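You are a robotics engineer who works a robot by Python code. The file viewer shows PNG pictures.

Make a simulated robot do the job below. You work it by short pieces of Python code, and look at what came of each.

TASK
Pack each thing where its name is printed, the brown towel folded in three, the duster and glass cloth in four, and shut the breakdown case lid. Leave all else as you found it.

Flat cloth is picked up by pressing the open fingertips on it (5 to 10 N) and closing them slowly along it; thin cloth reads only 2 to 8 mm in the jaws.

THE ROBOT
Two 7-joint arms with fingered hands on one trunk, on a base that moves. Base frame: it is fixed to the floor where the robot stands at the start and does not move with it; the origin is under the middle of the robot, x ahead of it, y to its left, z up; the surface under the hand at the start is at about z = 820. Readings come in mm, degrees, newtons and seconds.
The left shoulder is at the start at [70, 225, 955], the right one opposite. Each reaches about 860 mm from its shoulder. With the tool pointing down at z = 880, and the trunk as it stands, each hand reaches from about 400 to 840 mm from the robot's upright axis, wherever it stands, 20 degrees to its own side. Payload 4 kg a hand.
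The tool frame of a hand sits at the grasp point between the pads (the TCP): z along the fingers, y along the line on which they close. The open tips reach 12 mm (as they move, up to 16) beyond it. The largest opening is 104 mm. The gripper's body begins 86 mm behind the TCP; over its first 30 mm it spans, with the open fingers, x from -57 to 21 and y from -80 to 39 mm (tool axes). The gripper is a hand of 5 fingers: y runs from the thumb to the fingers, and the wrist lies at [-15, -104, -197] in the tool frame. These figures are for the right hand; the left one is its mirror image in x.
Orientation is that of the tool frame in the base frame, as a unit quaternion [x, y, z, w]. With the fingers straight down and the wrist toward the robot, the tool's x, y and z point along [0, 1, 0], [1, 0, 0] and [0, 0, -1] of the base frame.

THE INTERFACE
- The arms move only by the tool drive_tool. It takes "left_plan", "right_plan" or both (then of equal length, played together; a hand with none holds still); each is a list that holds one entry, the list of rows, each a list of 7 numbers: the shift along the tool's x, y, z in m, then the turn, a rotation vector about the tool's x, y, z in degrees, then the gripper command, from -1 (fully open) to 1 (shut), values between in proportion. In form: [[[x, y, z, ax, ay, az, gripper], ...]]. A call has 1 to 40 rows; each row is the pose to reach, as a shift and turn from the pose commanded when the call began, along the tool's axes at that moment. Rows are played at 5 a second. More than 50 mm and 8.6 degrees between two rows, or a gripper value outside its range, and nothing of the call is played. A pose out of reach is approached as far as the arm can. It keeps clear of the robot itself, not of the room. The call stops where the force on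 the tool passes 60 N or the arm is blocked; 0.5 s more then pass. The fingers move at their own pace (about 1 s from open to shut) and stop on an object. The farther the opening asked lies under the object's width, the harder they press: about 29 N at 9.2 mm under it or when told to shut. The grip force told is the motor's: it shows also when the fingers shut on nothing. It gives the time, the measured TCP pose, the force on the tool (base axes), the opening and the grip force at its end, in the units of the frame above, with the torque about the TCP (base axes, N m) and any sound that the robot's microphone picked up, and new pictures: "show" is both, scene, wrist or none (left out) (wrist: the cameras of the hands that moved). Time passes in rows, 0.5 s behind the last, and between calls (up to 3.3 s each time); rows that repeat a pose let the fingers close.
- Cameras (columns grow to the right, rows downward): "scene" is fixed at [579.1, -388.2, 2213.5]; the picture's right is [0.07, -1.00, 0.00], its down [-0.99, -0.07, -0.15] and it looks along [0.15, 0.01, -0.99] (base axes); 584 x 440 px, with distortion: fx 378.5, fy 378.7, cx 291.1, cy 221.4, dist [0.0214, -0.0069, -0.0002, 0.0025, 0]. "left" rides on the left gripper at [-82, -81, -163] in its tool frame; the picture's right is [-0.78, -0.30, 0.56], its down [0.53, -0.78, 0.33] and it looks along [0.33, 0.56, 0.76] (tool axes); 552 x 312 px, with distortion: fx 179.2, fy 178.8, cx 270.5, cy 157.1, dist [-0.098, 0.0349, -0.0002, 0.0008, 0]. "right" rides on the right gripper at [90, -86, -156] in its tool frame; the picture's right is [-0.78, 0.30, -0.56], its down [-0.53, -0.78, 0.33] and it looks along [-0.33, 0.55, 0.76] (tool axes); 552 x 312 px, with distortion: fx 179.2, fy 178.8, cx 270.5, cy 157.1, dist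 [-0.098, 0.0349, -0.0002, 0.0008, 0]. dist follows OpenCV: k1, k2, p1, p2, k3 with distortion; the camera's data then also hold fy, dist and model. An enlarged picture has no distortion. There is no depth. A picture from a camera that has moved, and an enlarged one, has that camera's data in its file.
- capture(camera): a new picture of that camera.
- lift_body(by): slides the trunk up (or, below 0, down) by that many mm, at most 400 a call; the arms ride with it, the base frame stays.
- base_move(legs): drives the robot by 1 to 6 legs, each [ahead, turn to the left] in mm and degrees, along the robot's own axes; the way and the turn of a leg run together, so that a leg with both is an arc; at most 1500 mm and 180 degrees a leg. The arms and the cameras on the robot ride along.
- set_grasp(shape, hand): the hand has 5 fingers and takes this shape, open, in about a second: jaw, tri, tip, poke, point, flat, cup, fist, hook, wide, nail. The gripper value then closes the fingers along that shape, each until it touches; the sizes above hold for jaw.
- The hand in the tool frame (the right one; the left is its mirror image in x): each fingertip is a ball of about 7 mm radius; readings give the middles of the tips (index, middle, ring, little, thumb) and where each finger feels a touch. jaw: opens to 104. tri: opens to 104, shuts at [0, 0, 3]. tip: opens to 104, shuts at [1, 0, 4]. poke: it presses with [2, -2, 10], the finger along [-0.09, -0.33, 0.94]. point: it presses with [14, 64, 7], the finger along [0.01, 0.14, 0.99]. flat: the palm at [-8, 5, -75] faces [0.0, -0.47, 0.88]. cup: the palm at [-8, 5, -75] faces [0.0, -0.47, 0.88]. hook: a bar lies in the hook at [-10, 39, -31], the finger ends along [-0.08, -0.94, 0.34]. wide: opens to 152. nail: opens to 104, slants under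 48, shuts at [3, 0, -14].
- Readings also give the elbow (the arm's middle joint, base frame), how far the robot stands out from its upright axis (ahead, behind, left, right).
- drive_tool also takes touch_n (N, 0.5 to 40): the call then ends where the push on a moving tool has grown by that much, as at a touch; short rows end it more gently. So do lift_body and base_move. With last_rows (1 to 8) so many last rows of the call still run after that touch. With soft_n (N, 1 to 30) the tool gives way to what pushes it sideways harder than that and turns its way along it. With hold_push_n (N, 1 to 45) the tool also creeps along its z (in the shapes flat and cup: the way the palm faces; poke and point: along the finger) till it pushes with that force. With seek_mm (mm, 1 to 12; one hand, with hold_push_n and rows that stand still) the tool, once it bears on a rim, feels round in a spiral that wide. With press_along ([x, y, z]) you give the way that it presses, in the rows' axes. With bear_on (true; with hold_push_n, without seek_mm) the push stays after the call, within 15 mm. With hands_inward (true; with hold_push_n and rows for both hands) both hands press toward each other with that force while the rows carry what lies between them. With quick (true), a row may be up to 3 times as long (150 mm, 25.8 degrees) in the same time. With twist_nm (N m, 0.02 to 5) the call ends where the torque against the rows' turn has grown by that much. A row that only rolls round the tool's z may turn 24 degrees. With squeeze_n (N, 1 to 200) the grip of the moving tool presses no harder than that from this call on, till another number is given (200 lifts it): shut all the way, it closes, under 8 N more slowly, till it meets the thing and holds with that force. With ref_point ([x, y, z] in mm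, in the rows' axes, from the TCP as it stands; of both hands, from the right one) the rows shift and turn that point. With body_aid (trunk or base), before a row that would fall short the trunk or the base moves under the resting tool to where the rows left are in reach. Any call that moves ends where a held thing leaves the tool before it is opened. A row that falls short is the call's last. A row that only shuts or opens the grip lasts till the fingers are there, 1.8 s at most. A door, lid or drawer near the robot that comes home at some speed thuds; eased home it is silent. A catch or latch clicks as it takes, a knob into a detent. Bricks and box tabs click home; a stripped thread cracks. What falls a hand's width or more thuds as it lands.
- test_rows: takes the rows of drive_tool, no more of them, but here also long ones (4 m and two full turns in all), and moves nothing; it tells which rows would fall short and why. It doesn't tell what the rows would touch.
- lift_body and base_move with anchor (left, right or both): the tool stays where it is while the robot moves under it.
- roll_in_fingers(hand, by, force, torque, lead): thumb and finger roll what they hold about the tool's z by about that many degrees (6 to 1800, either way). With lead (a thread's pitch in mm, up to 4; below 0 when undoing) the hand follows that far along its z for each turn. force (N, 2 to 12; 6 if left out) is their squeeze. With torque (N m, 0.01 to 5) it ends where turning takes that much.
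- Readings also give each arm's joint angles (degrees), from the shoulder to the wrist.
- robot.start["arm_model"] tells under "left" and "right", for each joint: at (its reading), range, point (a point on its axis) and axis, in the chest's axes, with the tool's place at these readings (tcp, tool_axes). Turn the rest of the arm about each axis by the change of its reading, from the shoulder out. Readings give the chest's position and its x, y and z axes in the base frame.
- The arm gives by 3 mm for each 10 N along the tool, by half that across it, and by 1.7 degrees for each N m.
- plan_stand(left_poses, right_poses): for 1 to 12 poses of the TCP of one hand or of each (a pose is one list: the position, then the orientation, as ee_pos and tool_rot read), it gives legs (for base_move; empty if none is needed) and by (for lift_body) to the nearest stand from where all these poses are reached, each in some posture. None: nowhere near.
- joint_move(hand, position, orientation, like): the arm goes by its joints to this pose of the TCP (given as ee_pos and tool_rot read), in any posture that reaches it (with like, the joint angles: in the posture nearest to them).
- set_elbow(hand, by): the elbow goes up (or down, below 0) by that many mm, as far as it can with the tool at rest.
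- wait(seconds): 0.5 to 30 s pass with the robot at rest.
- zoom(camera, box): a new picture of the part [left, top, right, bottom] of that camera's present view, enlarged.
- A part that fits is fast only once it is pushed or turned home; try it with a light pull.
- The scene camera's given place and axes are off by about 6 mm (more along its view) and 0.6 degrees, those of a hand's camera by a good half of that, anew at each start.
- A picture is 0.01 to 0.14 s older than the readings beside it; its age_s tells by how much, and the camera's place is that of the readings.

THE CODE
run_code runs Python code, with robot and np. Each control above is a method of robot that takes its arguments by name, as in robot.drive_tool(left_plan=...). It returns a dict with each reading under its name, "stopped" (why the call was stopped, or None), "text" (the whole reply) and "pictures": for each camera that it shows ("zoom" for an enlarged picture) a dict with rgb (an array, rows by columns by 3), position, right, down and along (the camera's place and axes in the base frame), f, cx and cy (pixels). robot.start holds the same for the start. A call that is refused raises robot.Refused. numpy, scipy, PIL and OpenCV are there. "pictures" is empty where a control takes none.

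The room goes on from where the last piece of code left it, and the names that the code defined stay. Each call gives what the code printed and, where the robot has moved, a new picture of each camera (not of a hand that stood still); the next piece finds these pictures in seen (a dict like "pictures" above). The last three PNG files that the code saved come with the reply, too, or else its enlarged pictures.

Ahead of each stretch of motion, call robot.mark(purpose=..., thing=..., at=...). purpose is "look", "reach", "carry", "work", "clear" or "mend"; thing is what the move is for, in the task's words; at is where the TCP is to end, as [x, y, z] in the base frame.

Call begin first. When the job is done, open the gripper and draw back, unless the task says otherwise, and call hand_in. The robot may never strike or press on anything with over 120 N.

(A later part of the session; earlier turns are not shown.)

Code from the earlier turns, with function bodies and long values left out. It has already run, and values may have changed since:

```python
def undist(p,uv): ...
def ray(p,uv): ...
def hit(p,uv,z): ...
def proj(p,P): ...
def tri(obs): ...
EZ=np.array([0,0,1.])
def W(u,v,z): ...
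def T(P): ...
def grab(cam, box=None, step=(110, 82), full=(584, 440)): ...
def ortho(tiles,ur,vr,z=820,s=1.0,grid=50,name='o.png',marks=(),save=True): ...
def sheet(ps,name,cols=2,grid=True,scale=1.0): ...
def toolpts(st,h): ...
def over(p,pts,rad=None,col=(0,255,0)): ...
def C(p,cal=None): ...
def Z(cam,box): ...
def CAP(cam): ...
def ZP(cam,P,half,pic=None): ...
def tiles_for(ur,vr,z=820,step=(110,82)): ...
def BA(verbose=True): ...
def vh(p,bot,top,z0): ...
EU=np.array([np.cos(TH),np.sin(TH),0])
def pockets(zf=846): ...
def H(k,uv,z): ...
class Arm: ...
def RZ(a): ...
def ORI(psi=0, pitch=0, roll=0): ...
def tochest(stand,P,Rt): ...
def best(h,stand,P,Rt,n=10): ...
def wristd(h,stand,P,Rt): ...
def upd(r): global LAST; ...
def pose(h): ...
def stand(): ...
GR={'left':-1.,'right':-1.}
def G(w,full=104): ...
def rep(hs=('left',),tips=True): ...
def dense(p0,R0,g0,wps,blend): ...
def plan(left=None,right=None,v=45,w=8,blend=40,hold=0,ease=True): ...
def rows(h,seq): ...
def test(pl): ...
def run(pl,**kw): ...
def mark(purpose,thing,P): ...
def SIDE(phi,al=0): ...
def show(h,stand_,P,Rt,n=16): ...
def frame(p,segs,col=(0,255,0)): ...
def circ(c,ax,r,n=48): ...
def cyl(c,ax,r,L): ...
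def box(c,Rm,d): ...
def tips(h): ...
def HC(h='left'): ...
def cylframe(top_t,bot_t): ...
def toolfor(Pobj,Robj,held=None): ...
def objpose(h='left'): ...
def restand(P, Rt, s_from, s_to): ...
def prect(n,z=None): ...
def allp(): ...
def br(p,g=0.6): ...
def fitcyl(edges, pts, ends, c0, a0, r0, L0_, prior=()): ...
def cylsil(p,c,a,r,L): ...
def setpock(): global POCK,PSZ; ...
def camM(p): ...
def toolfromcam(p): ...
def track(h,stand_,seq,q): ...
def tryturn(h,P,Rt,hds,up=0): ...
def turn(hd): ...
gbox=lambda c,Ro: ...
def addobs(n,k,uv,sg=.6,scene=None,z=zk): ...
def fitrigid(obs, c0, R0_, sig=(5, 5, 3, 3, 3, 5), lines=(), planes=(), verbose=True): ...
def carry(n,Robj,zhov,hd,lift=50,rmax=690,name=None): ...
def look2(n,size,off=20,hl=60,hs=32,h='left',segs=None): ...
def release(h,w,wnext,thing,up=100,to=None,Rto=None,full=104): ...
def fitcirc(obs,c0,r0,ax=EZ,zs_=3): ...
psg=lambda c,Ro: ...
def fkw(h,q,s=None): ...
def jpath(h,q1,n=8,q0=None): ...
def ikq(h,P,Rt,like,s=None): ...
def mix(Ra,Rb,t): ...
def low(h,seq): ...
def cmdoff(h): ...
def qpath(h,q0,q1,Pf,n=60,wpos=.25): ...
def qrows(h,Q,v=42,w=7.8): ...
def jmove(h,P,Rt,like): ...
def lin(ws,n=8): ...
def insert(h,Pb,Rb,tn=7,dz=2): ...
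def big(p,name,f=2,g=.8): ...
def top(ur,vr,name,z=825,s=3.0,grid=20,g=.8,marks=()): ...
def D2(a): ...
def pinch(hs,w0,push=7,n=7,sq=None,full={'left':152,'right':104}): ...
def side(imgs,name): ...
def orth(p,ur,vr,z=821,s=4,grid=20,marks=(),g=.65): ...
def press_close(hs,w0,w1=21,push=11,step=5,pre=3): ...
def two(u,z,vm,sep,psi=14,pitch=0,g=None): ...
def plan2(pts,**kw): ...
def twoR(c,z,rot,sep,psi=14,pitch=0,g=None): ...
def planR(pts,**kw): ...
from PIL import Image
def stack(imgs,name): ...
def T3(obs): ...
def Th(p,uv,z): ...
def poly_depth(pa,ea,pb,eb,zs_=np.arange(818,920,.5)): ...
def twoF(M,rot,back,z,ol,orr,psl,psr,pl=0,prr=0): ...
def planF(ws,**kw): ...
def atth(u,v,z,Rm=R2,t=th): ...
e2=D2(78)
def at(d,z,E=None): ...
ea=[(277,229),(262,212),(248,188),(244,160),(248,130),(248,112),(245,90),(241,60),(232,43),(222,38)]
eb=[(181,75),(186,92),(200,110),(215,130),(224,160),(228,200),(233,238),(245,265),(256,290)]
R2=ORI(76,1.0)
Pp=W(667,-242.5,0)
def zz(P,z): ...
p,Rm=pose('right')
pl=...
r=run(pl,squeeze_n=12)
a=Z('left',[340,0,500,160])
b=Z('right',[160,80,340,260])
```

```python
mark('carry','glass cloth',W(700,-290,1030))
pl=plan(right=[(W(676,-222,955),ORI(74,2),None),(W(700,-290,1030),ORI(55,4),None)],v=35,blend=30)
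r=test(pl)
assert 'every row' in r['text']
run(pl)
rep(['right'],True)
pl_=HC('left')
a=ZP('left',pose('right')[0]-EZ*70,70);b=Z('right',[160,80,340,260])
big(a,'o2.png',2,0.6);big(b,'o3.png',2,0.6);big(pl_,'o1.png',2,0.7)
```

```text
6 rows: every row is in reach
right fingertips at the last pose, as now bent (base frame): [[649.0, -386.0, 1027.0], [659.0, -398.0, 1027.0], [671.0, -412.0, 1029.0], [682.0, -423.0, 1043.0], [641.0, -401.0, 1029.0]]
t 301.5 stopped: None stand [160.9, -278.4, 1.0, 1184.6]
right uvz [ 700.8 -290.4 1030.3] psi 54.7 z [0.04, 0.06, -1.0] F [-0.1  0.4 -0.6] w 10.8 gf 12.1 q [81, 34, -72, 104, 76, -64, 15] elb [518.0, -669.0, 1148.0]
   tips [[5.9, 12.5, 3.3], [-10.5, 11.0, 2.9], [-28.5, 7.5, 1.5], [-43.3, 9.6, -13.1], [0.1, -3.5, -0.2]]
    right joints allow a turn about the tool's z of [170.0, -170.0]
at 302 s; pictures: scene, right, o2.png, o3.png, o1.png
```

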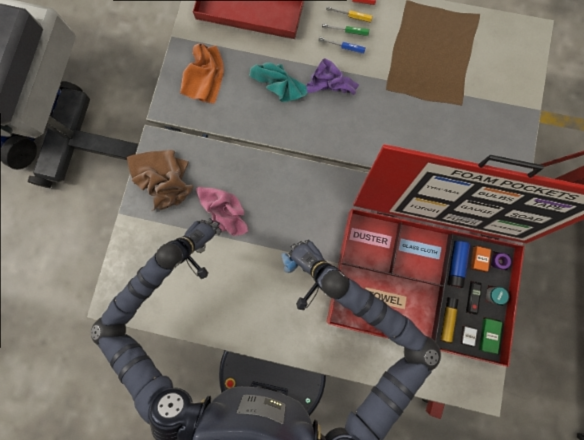

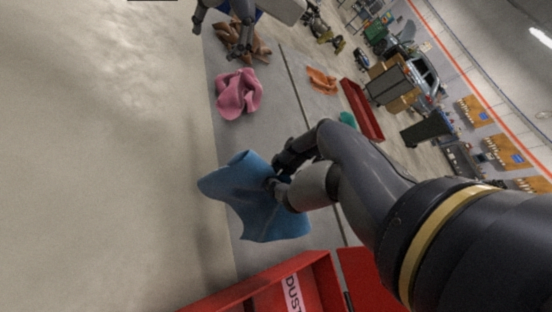

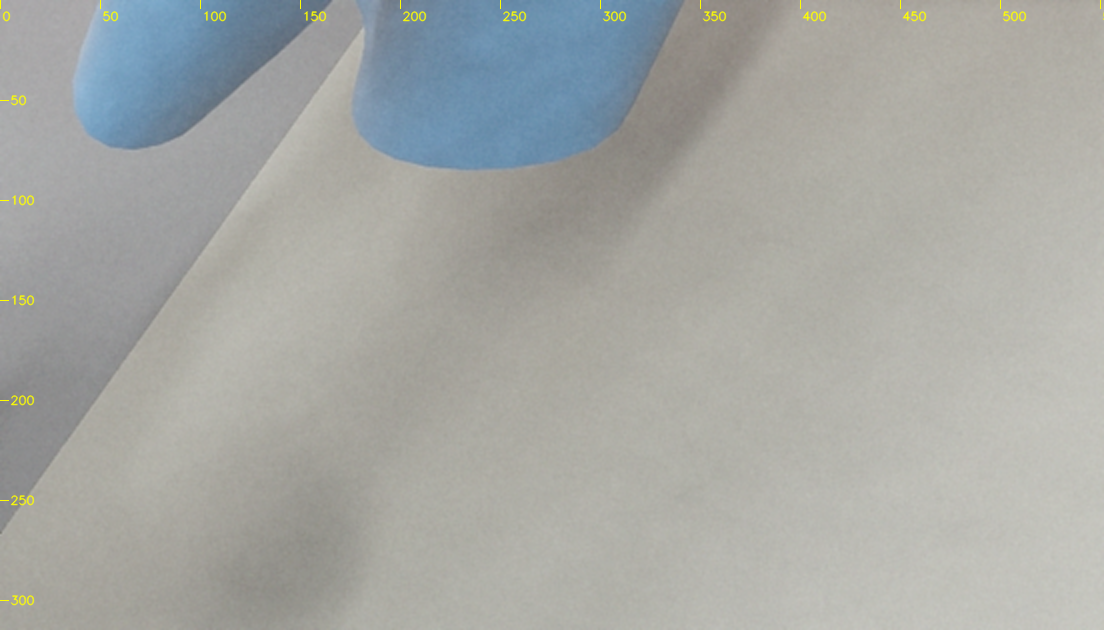

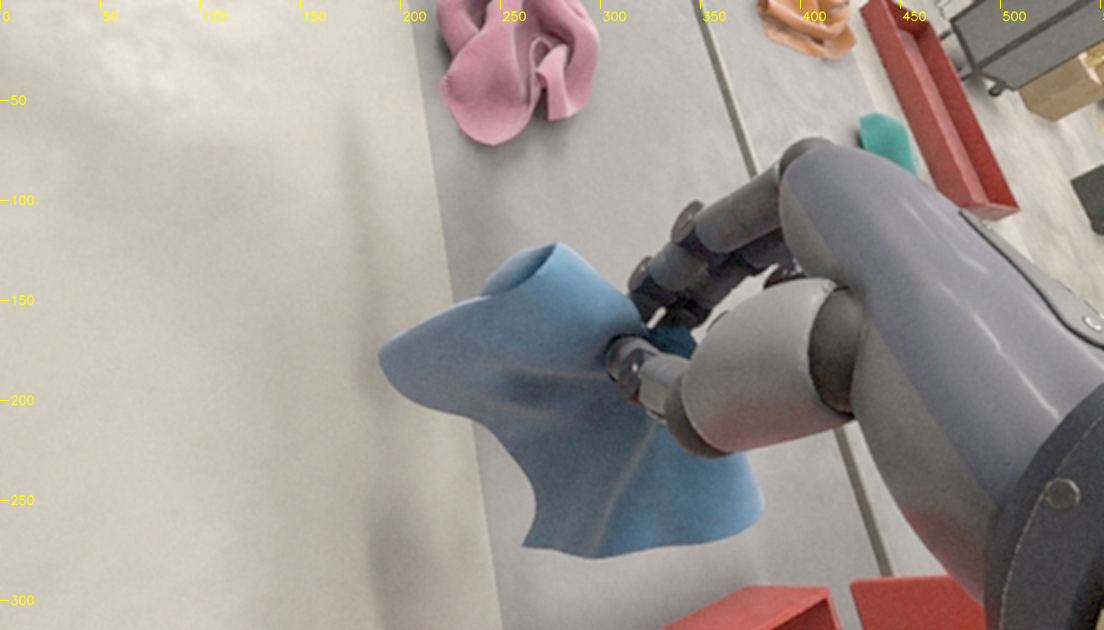

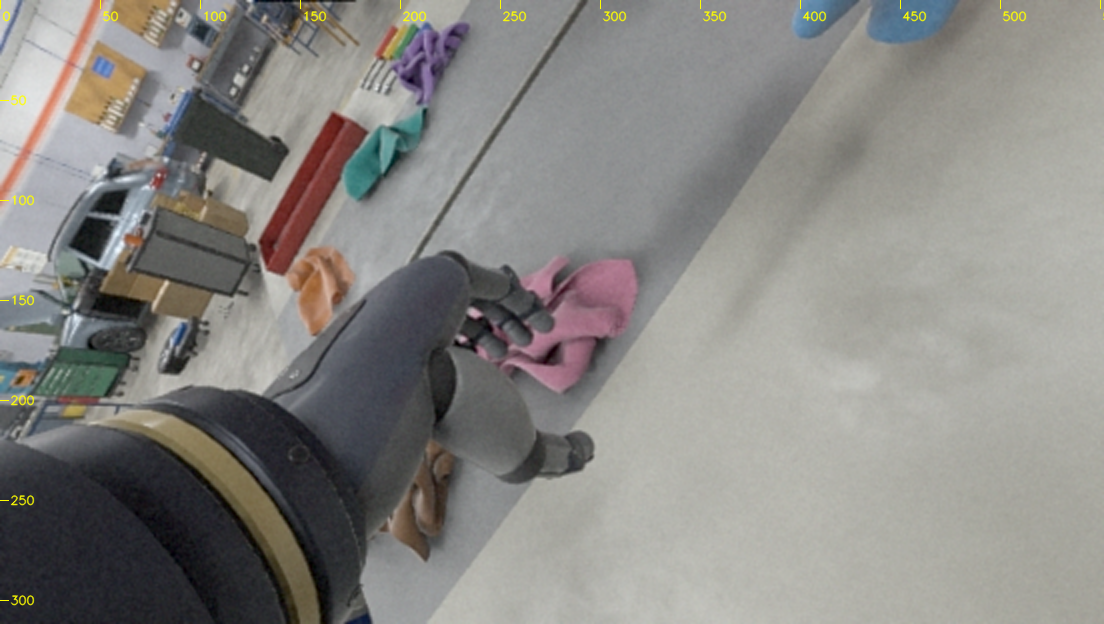

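```python
mark('carry','glass cloth',W(858,-707,975))
pl=plan(right=[(W(790,-560,1045),ORI(20,15),None),(W(852,-707,1035),ORI(0,25),None),(W(858,-707,975),ORI(0,28),None)],v=[42,38,25],blend=40)
r=test(pl)
assert 'every row' in r['text']
run(pl)
rep(['right'],True)
b=Z('right',[120,60,400,312]);sc=ZP('scene',W(825,-715,860),70)
big(b,'o2.png',2,0.6);big(sc,'o3.png',2,0.8)
```

```text
15 rows: every row is in reach
right fingertips at the last pose, as now bent (base frame): [[746.0, -832.0, 978.0], [743.0, -847.0, 977.0], [736.0, -864.0, 978.0], [729.0, -878.0, 991.0], [730.0, -834.0, 973.0]]
t 305.4 stopped: None stand [161.0, -278.6, 1.0, 1184.2]
right uvz [ 858.8 -706.9  974.5] psi 0.4 z [0.47, -0.0, -0.88] F [-1.3  0.1  1.6] w 10.8 gf 12.3 q [62, 67, -66, 85, 43, -27, 40] elb [373.0, -796.0, 1121.0]
   tips [[5.9, 12.5, 3.3], [-10.5, 11.0, 2.9], [-28.5, 7.5, 1.5], [-43.3, 9.6, -13.1], [0.1, -3.5, -0.2]]
    right joints allow a turn about the tool's z of [160.0, 0.0]
at 306 s; pictures: scene, right, o2.png, o3.png
```

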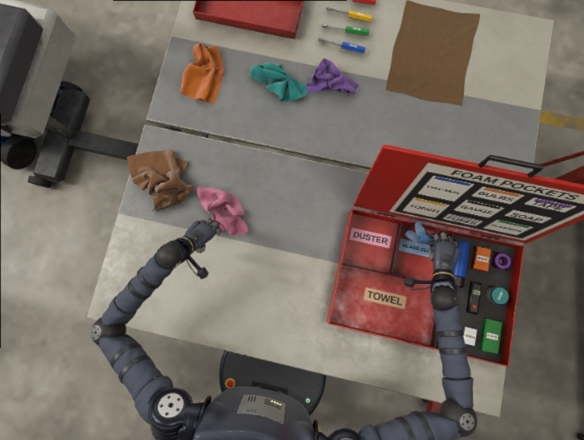

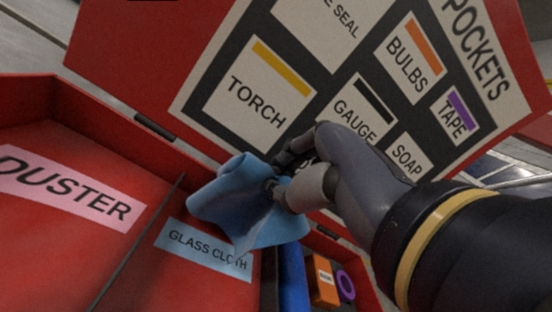

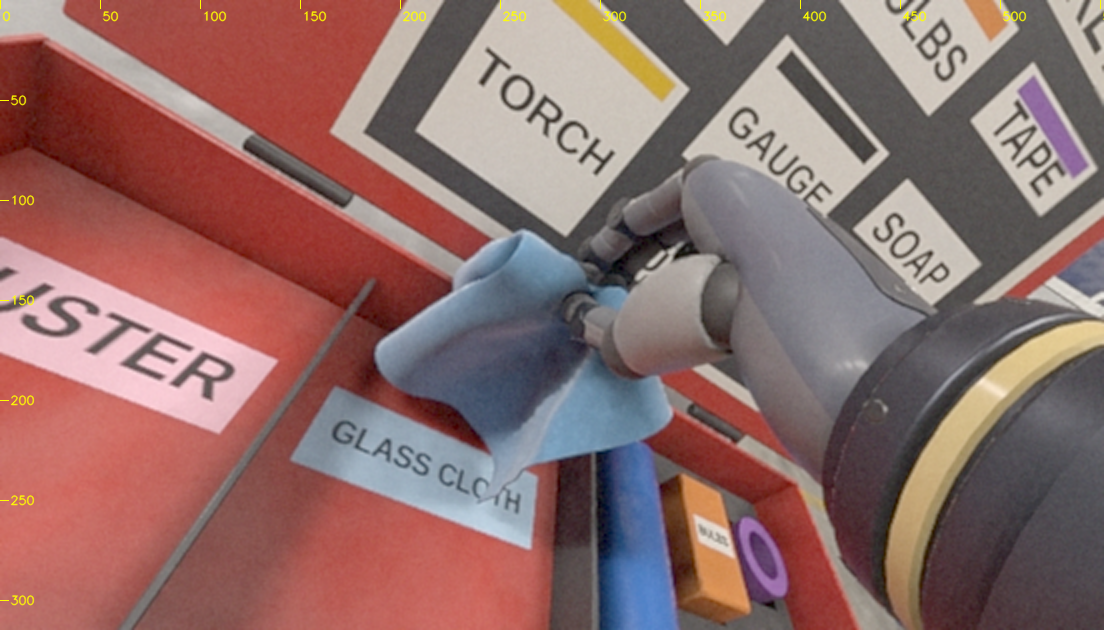

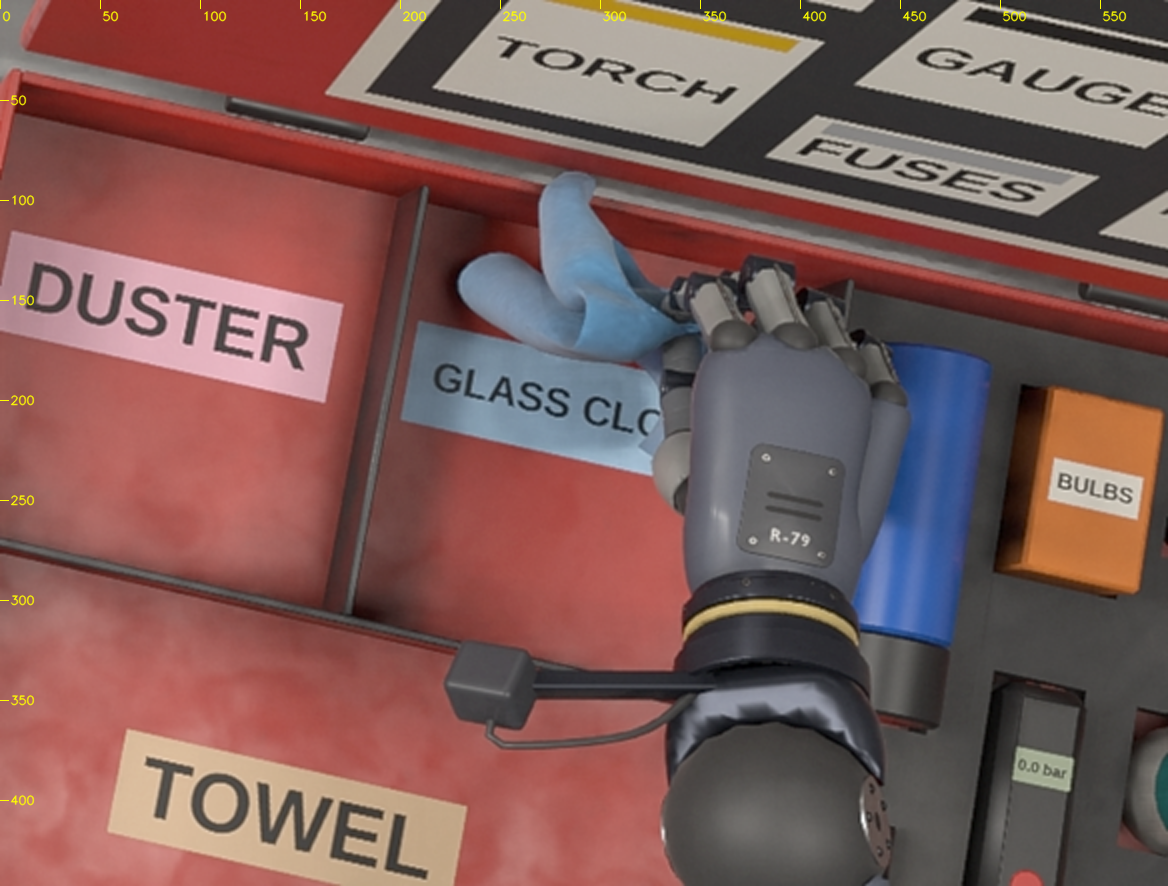

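```python
mark('carry','glass cloth',W(800,-707,886))
V=-707
pl=plan(right=[(W(770,V,1005),ORI(2,20),None),(W(625,V,1000),ORI(2,10),None),(W(600,V,945),ORI(2,5),None),(W(660,V,893),ORI(2,5),None),(W(730,V,886),ORI(1,8),None),(W(800,V,886),ORI(0,12),None)],v=[38,38,28,24,22,20],blend=28)
r=test(pl)
assert 'every row' in r['text']
run(pl)
rep(['right'],True)
b=Z('right',[100,90,400,312]);sc=ZP('scene',W(790,-715,860),70)
big(b,'o2.png',2,0.6);big(sc,'o3.png',2,0.8)
```

```text
20 rows: every row is in reach
right fingertips at the last pose, as now bent (base frame): [[689.0, -822.0, 886.0], [685.0, -837.0, 886.0], [679.0, -855.0, 887.0], [675.0, -869.0, 901.0], [672.0, -824.0, 886.0]]
t 310.5 stopped: None stand [160.8, -278.5, 1.0, 1184.5]
right uvz [ 800.5 -706.3  886.4] psi -0.3 z [0.21, -0.0, -0.98] F [-0.9 -0.6 -0.5] w 10.8 gf 11.7 q [61, 68, -74, 87, 54, -34, 35] elb [364.0, -800.0, 1123.0]
   tips [[5.9, 12.5, 3.3], [-10.5, 11.0, 2.9], [-28.5, 7.5, 1.5], [-43.3, 9.6, -13.1], [0.1, -3.5, -0.2]]
    right joints allow a turn about the tool's z of [160.0, -10.0]
at 311 s; pictures: scene, right, o2.png, o3.png
```

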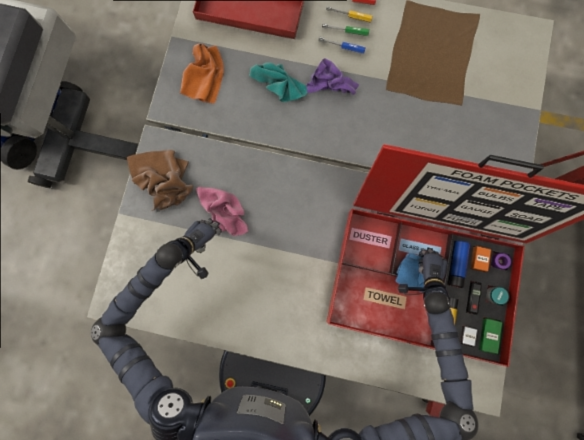

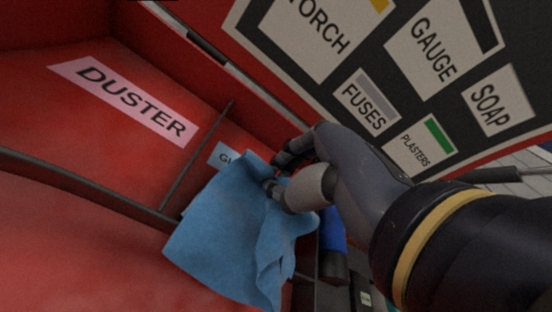

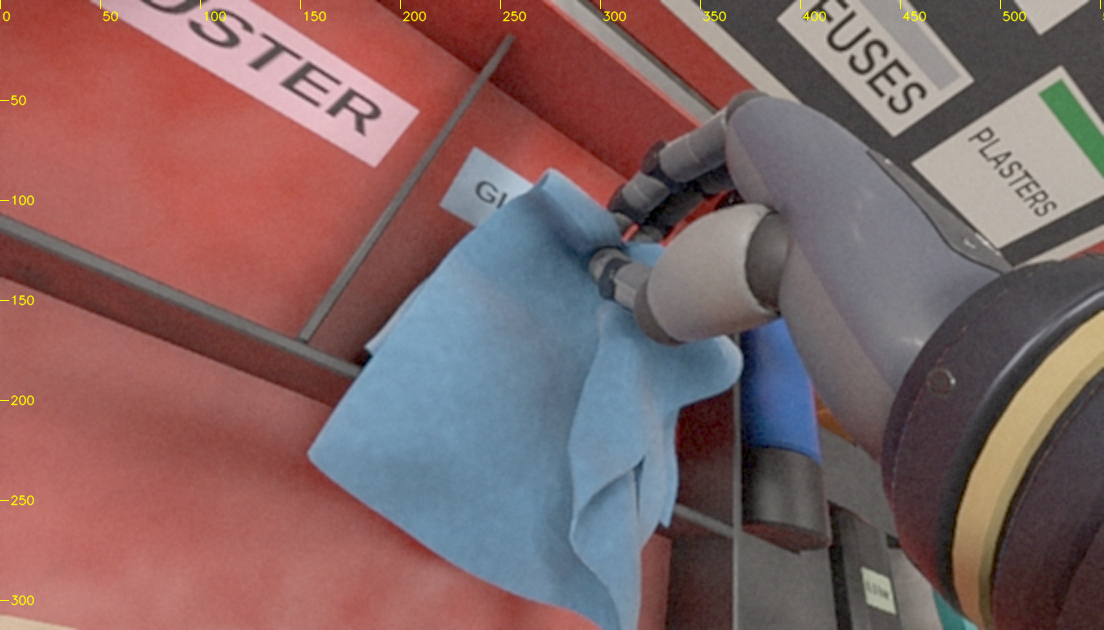

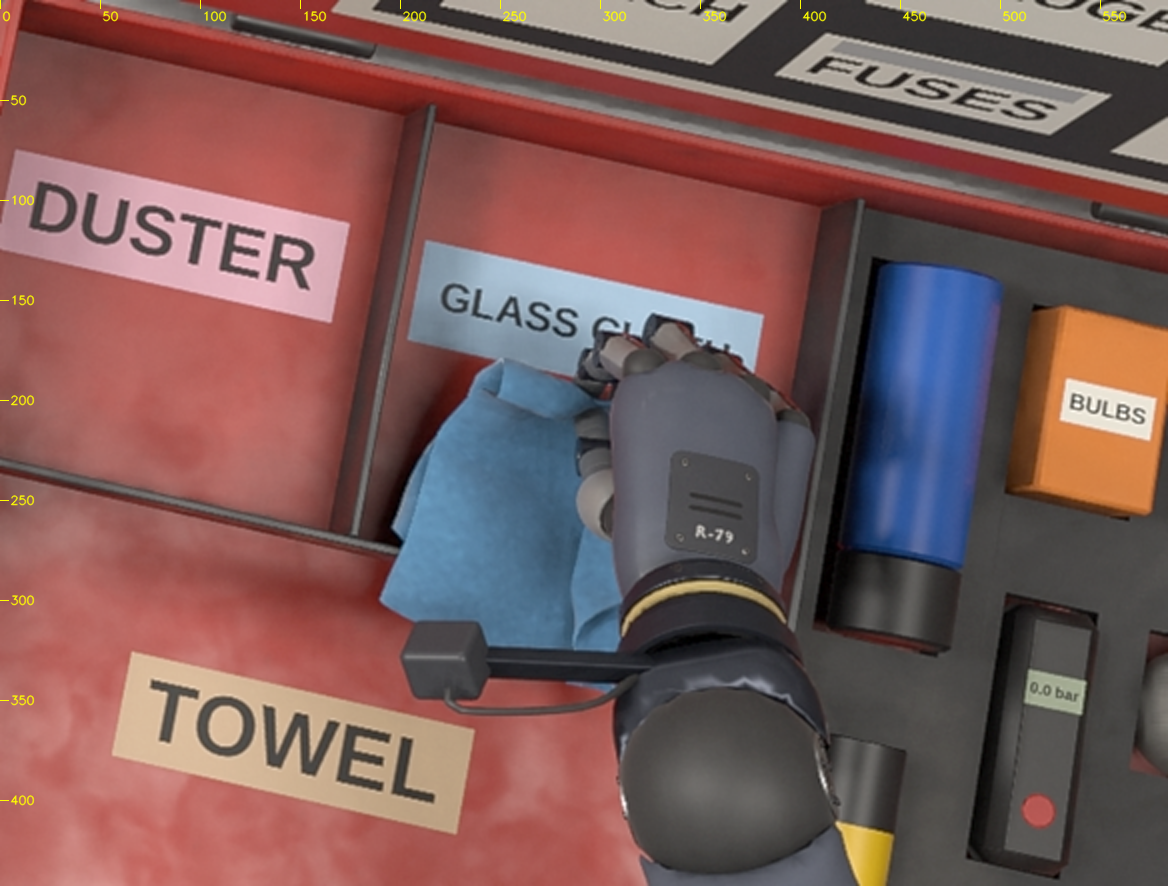

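```python
b=Z('right',[215,200,325,312])
big(b,'o1.png',2,0.6)
pr=HC('right')
i1=orth(pr,(640,860),(-830,-600),z=866,s=4);i1=i1 if isinstance(i1,Image.Image) else Image.fromarray(i1);i1.save('o2.png')
top((640,860),(-830,-600),'o3.png',z=866,s=4)
```

```text
at 311 s; pictures: t_.png, o2.png, o3.png
```

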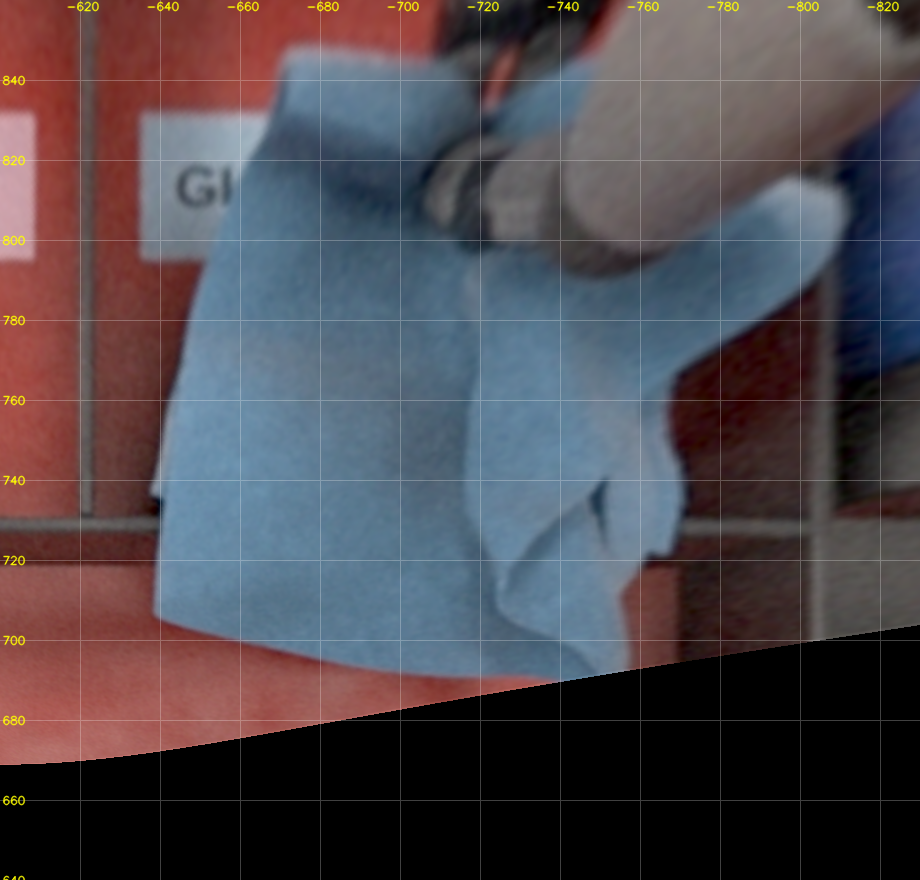

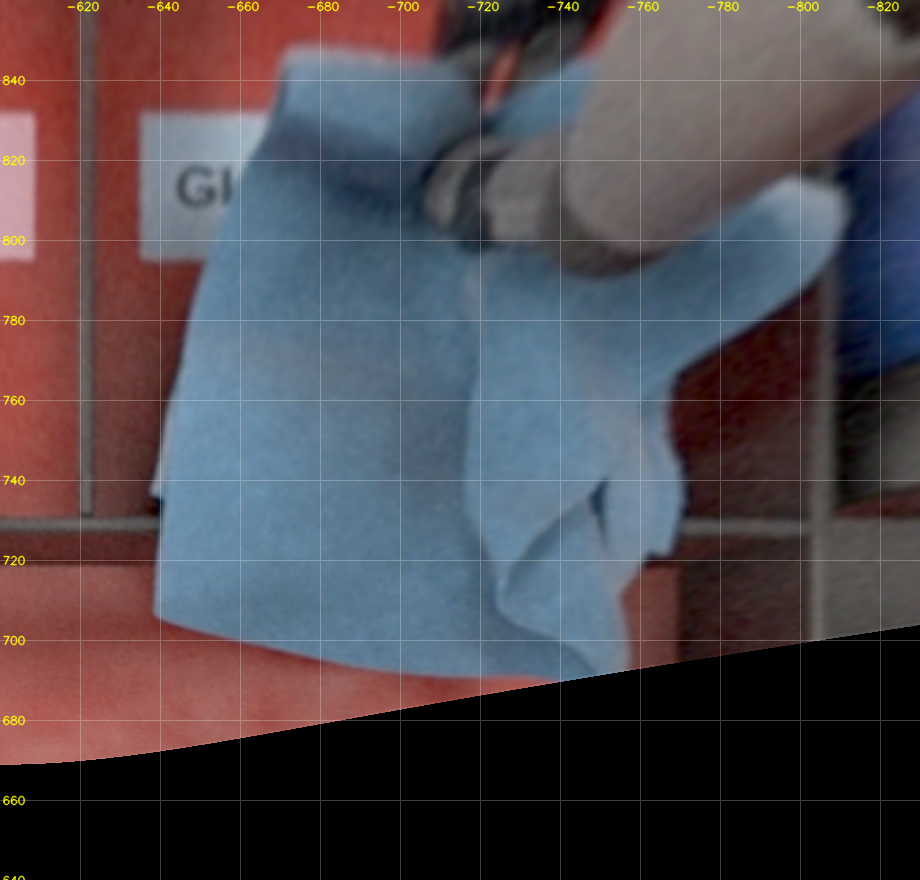

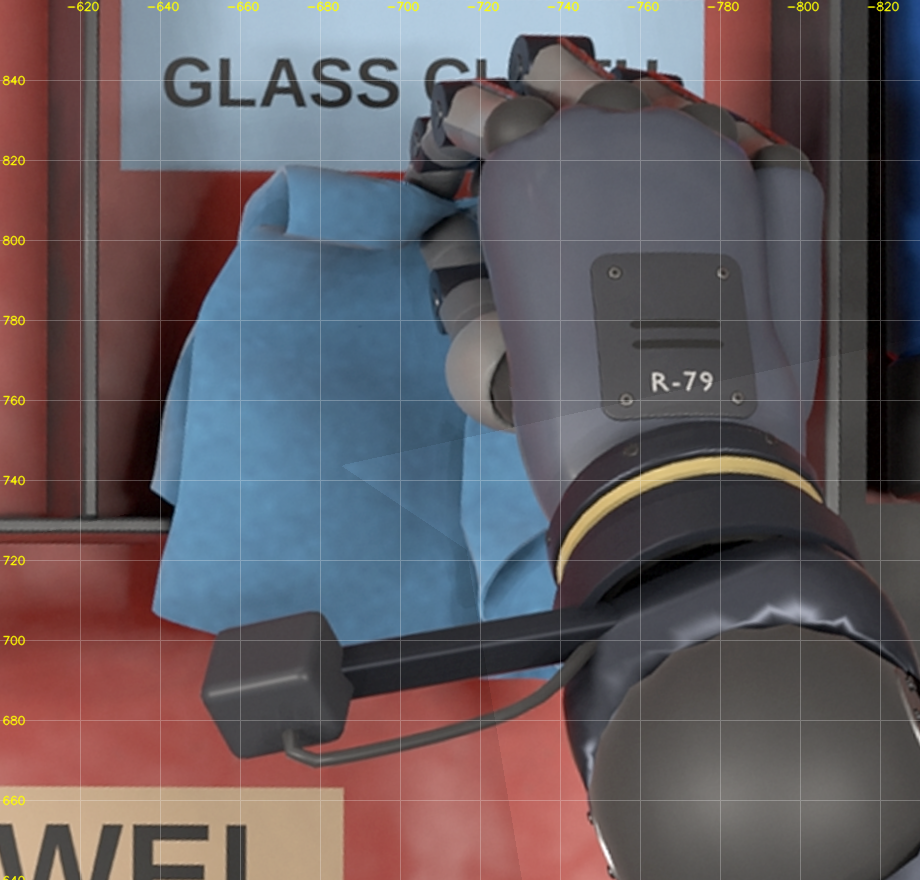

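```python
mark('carry','glass cloth',W(878,-708,848))
pl=plan(right=[(W(845,-708,872),ORI(0,18),None),(W(878,-708,848),ORI(0,24),None)],v=16,blend=20)
r=test(pl)
assert 'every row' in r['text']
run(pl)
rep(['right'],True)
b=Z('right',[100,90,400,312]);big(b,'o1.png',2,0.6)
```

```text
7 rows: every row is in reach
right fingertips at the last pose, as now bent (base frame): [[765.0, -836.0, 850.0], [761.0, -851.0, 850.0], [755.0, -869.0, 850.0], [749.0, -883.0, 864.0], [748.0, -838.0, 847.0]]
t 312.6 stopped: None stand [160.8, -278.4, 1.0, 1184.6]
right uvz [ 877.6 -707.   848.3] psi 0.1 z [0.41, 0.0, -0.91] F [-1.9  0.8  1.6] w 10.8 gf 11.8 q [54, 56, -69, 68, 40, -17, 40] elb [406.0, -761.0, 1074.0]
   tips [[5.9, 12.5, 3.3], [-10.5, 11.0, 2.9], [-28.5, 7.5, 1.5], [-43.3, 9.6, -13.1], [0.9, -2.5, 0.6]]
    right joints allow a turn about the tool's z of [130.0, 0.0]
at 313 s; pictures: scene, right, o1.png
```

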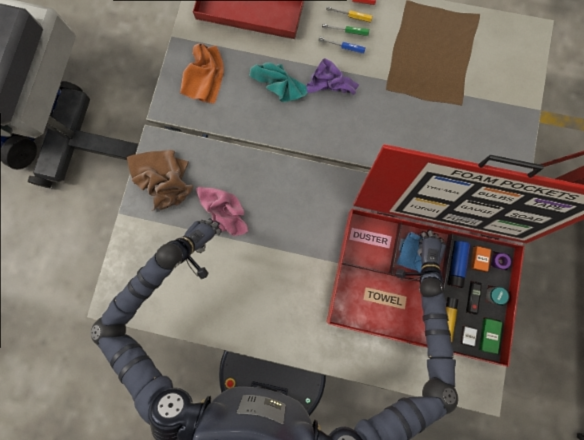

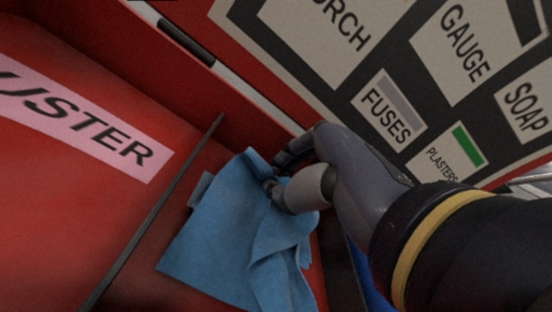

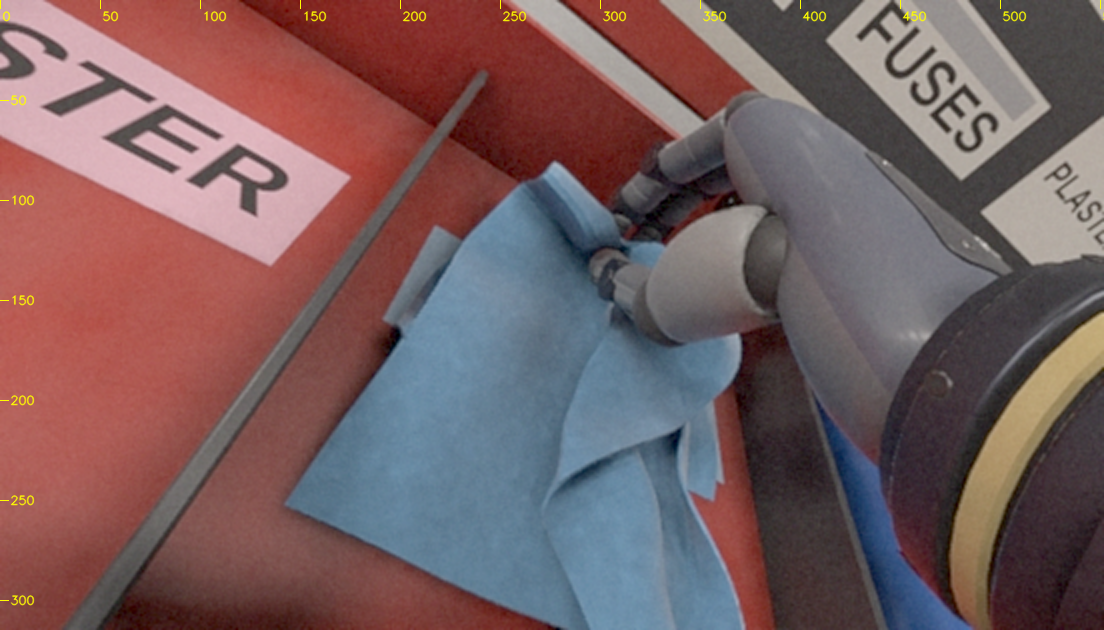

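```python
mark('mend','glass cloth',W(770,-708,965))
pl=plan(right=[(W(850,-708,925),ORI(0,10),None),(W(800,-708,985),ORI(0,-12),None),(W(770,-708,972),ORI(0,-25),None)],v=28,blend=30)
r=test(pl)
assert 'every row' in r['text']
run(pl)
rep(['right'],True)
b=Z('right',[100,90,400,312]);big(b,'o1.png',2,0.6)
sc=ZP('scene',W(770,-715,880),60);big(sc,'o2.png',2,0.8)
```

```text
9 rows: every row is in reach
right fingertips at the last pose, as now bent (base frame): [[656.0, -819.0, 964.0], [652.0, -835.0, 964.0], [647.0, -852.0, 967.0], [653.0, -868.0, 979.0], [643.0, -822.0, 973.0]]
t 314.7 stopped: None stand [161.1, -278.4, 1.0, 1184.4]
right uvz [ 769.6 -708.   972.2] psi -0.0 z [-0.42, 0.0, -0.91] F [ 1.6  0.8 -0.3] w 10.5 gf 11.8 q [85, 54, -78, 62, 82, -83, 9] elb [450.0, -753.0, 1169.0]
   tips [[5.9, 12.5, 3.3], [-10.5, 11.0, 2.9], [-28.5, 7.5, 1.5], [-43.3, 9.6, -13.1], [1.1, -4.0, -0.1]]
    right joints allow a turn about the tool's z of [100.0, -50.0]
at 316 s; pictures: scene, right, o1.png, o2.png
```

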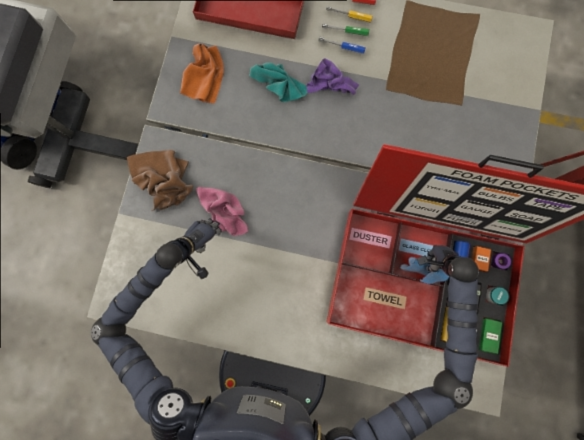

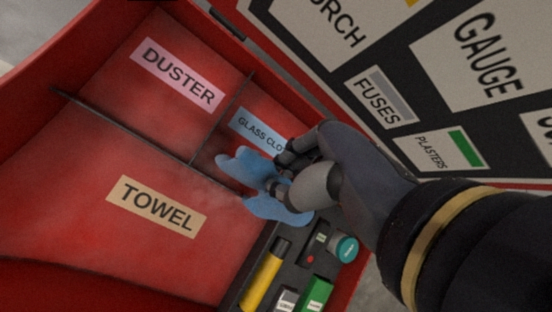

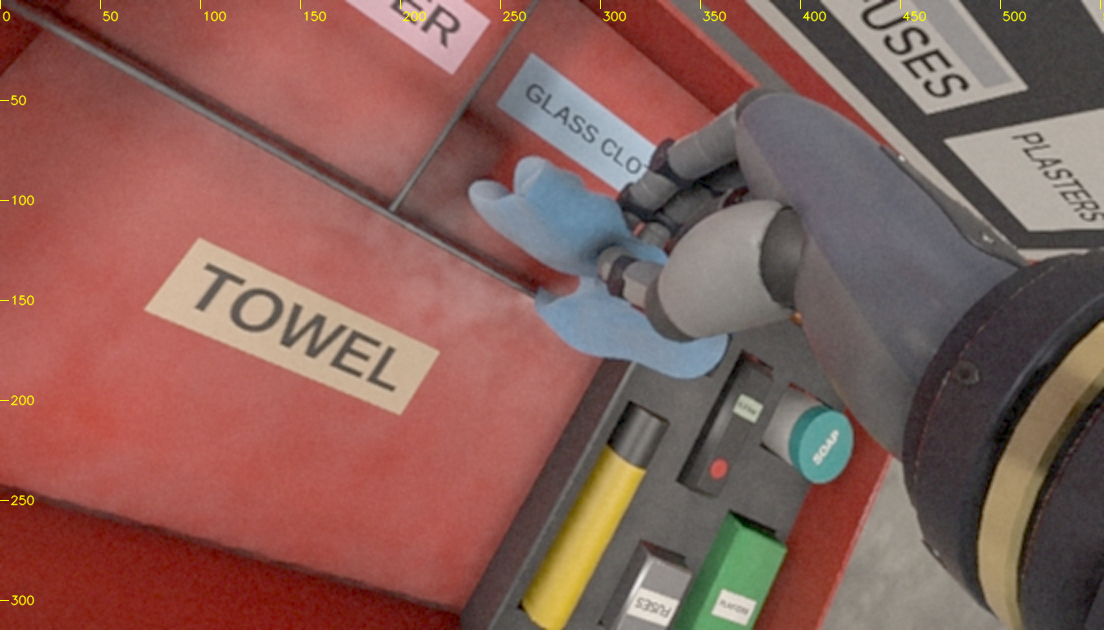

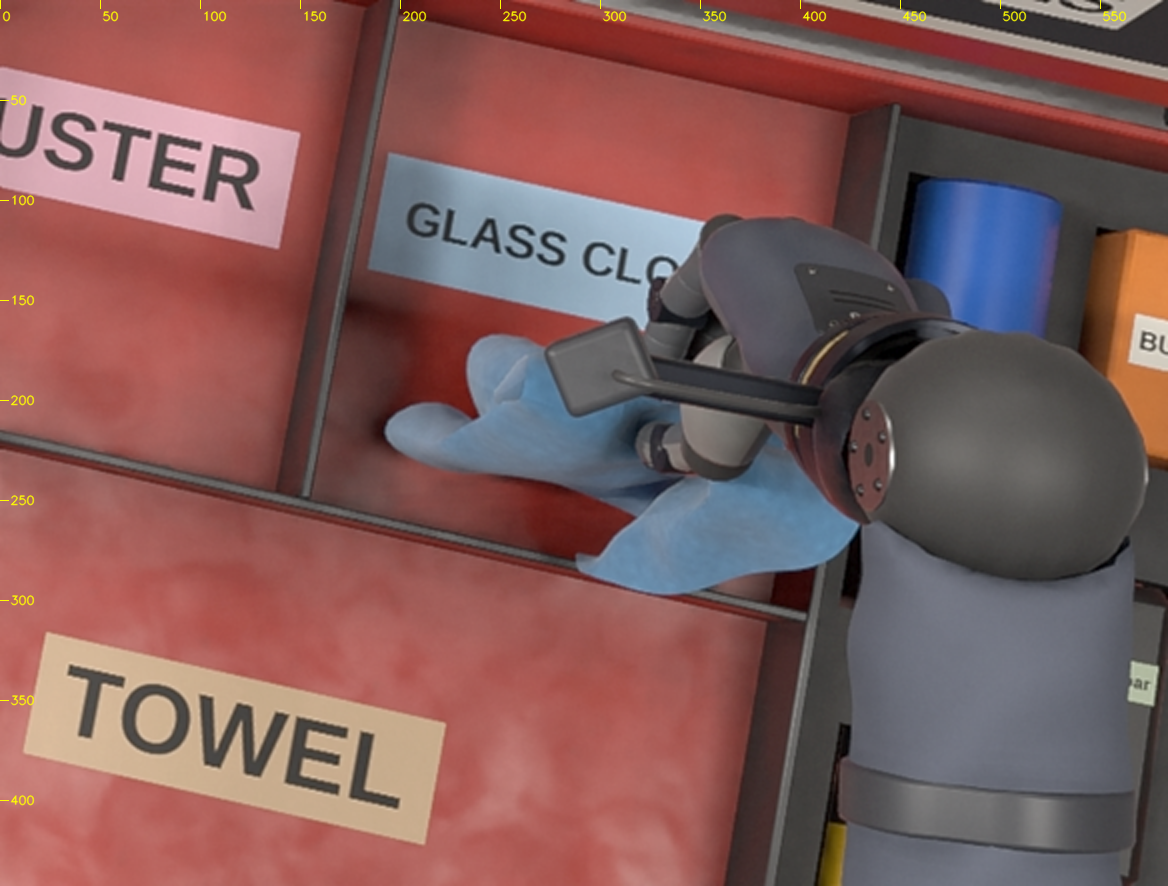

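```python
mark('mend','glass cloth',W(882,-708,850))
V=-706
pl=plan(right=[(W(742,V,958),ORI(0,-28),None),(W(762,V,936),ORI(0,-28),None),(W(810,V,925),ORI(0,-20),None),(W(850,V,900),ORI(0,-4),None),(W(874,V,868),ORI(0,14),None),(W(881,V,850),ORI(0,24),None)],v=22,blend=12)
r=test(pl)
assert 'every row' in r['text']
run(pl)
rep(['right'],True)
b=Z('right',[100,90,400,312]);big(b,'o1.png',2,0.6)
sc=ZP('scene',W(825,-715,850),55);big(sc,'o2.png',2,0.8)
```

```text
12 rows: every row is in reach
right fingertips at the last pose, as now bent (base frame): [[768.0, -835.0, 852.0], [765.0, -851.0, 851.0], [759.0, -868.0, 852.0], [752.0, -883.0, 866.0], [752.0, -838.0, 848.0]]
t 319.1 stopped: None stand [160.8, -278.5, 1.0, 1184.3]
right uvz [ 881.4 -706.1  849.9] psi 0.2 z [0.4, -0.0, -0.91] F [-0.2  1.   0.7] w 10.5 gf 11.9 q [56, 55, -71, 67, 41, -17, 40] elb [411.0, -761.0, 1077.0]
   tips [[5.9, 12.5, 3.3], [-10.5, 11.0, 2.9], [-28.5, 7.5, 1.5], [-43.3, 9.6, -13.1], [0.6, -3.0, 0.7]]
    right joints allow a turn about the tool's z of [130.0, 0.0]
at 319 s; pictures: scene, right, o1.png, o2.png
```

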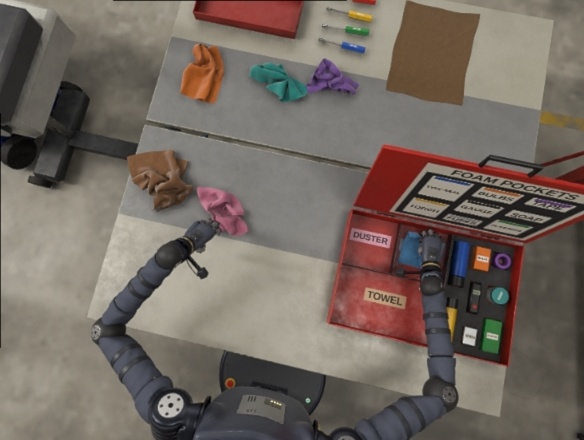

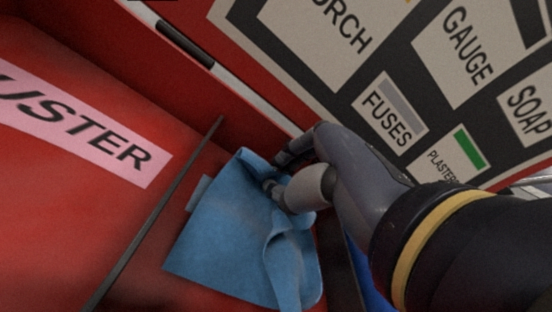

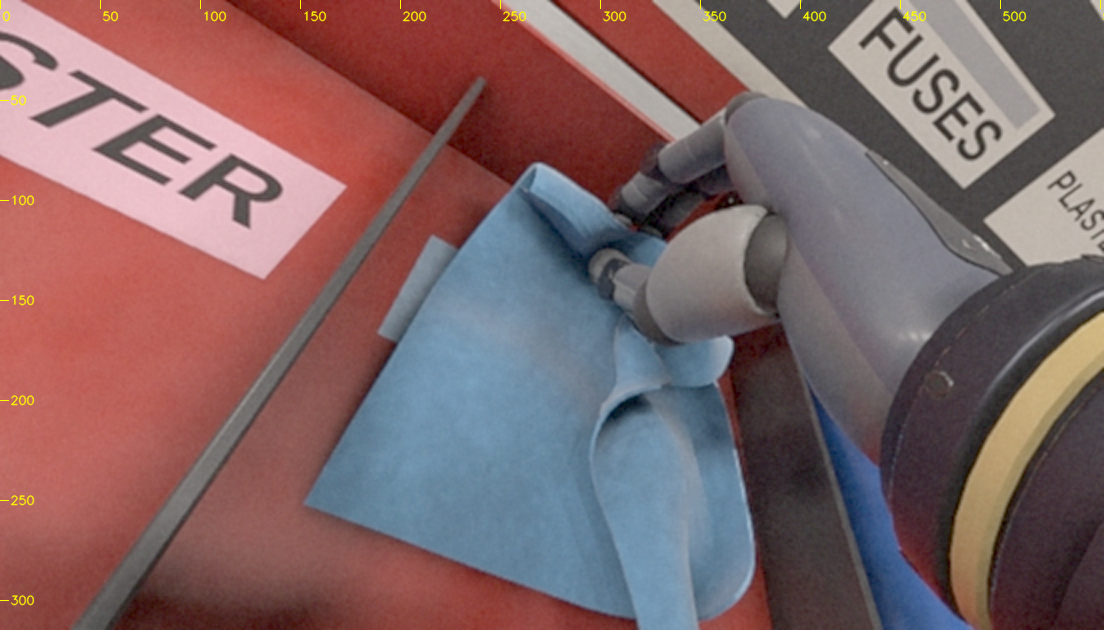

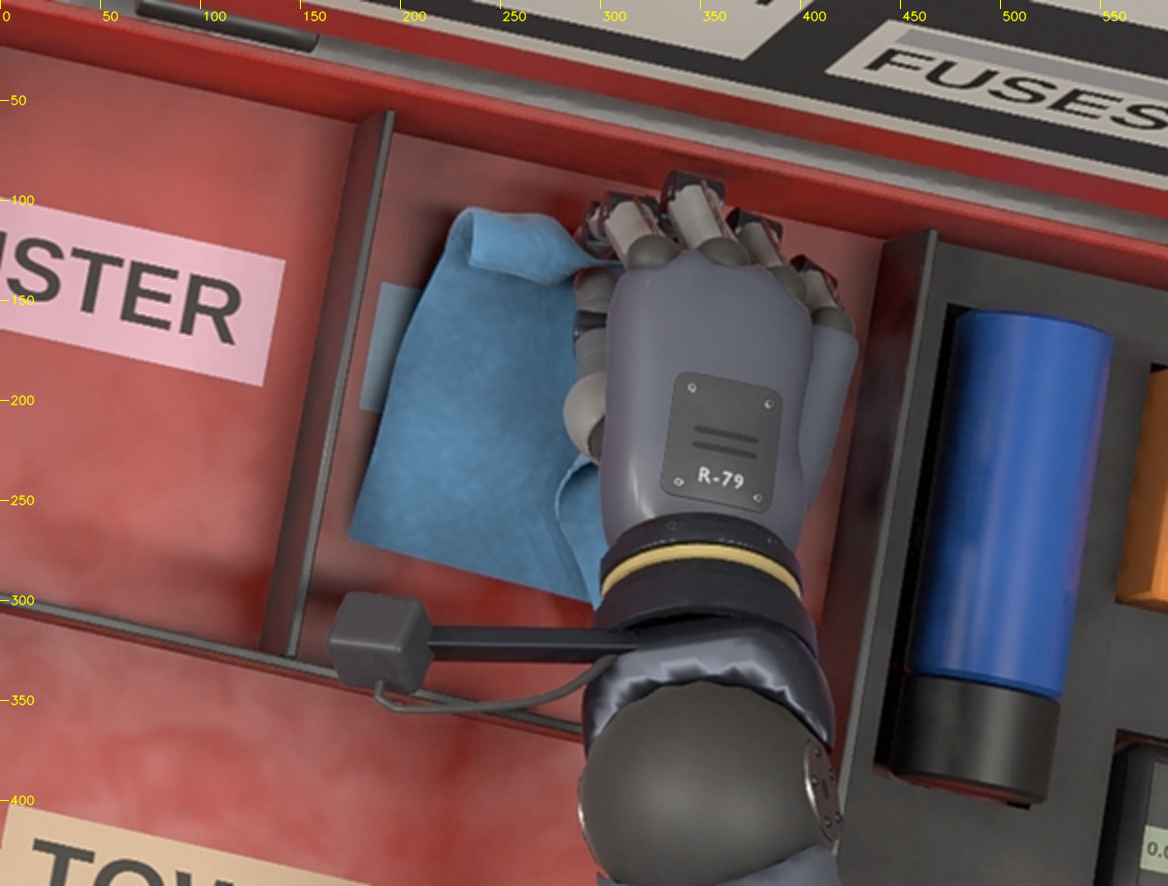

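```python
p,Rm=pose('right')
mark('clear','glass cloth',W(790,-770,950))
pl={'right':[(p-EU*3,Rm,G(20)),(p-EU*6+EZ*1,Rm,G(30)),(p-EU*8+EZ*3,Rm,G(36)),(p-EU*9+EZ*14,Rm,G(36)),(p-EU*12+EZ*36,Rm,G(36))]}
GR['right']=G(36)
r=run(pl)
pl=plan(right=[(W(850,-712,920),ORI(0,18),G(36)),(W(800,-765,950),ORI(0,8),G(36))],v=35,blend=25)
r=test(pl)
assert 'every row' in r['text']
run(pl)
rep(['right'],True)
b=Z('right',[120,60,330,260]);big(b,'o1.png',2,0.6)
sc=ZP('scene',W(825,-715,850),55);big(sc,'o2.png',2,0.8)
```

```text
5 rows: every row is in reach
right fingertips at the last pose, as now bent (base frame): [[691.0, -883.0, 950.0], [689.0, -899.0, 950.0], [685.0, -916.0, 954.0], [683.0, -931.0, 966.0], [641.0, -880.0, 943.0]]
t 322.4 stopped: None stand [160.8, -278.5, 1.0, 1184.2]
right uvz [ 799.5 -765.4  950.5] psi 0.1 z [0.15, -0.0, -0.99] F [-0.6  0.7 -1.1] w 36.0 gf 0.0 q [70, 71, -73, 80, 75, -43, 12] elb [358.0, -807.0, 1148.0]
   tips [[6.0, 25.2, 4.5], [-11.4, 24.7, 3.8], [-28.0, 24.9, 0.7], [-42.7, 28.4, -11.9], [-0.1, -26.2, 2.7]]
    right joints allow a turn about the tool's z of [140.0, -70.0]
at 322 s; pictures: scene, right, o1.png, o2.png
```

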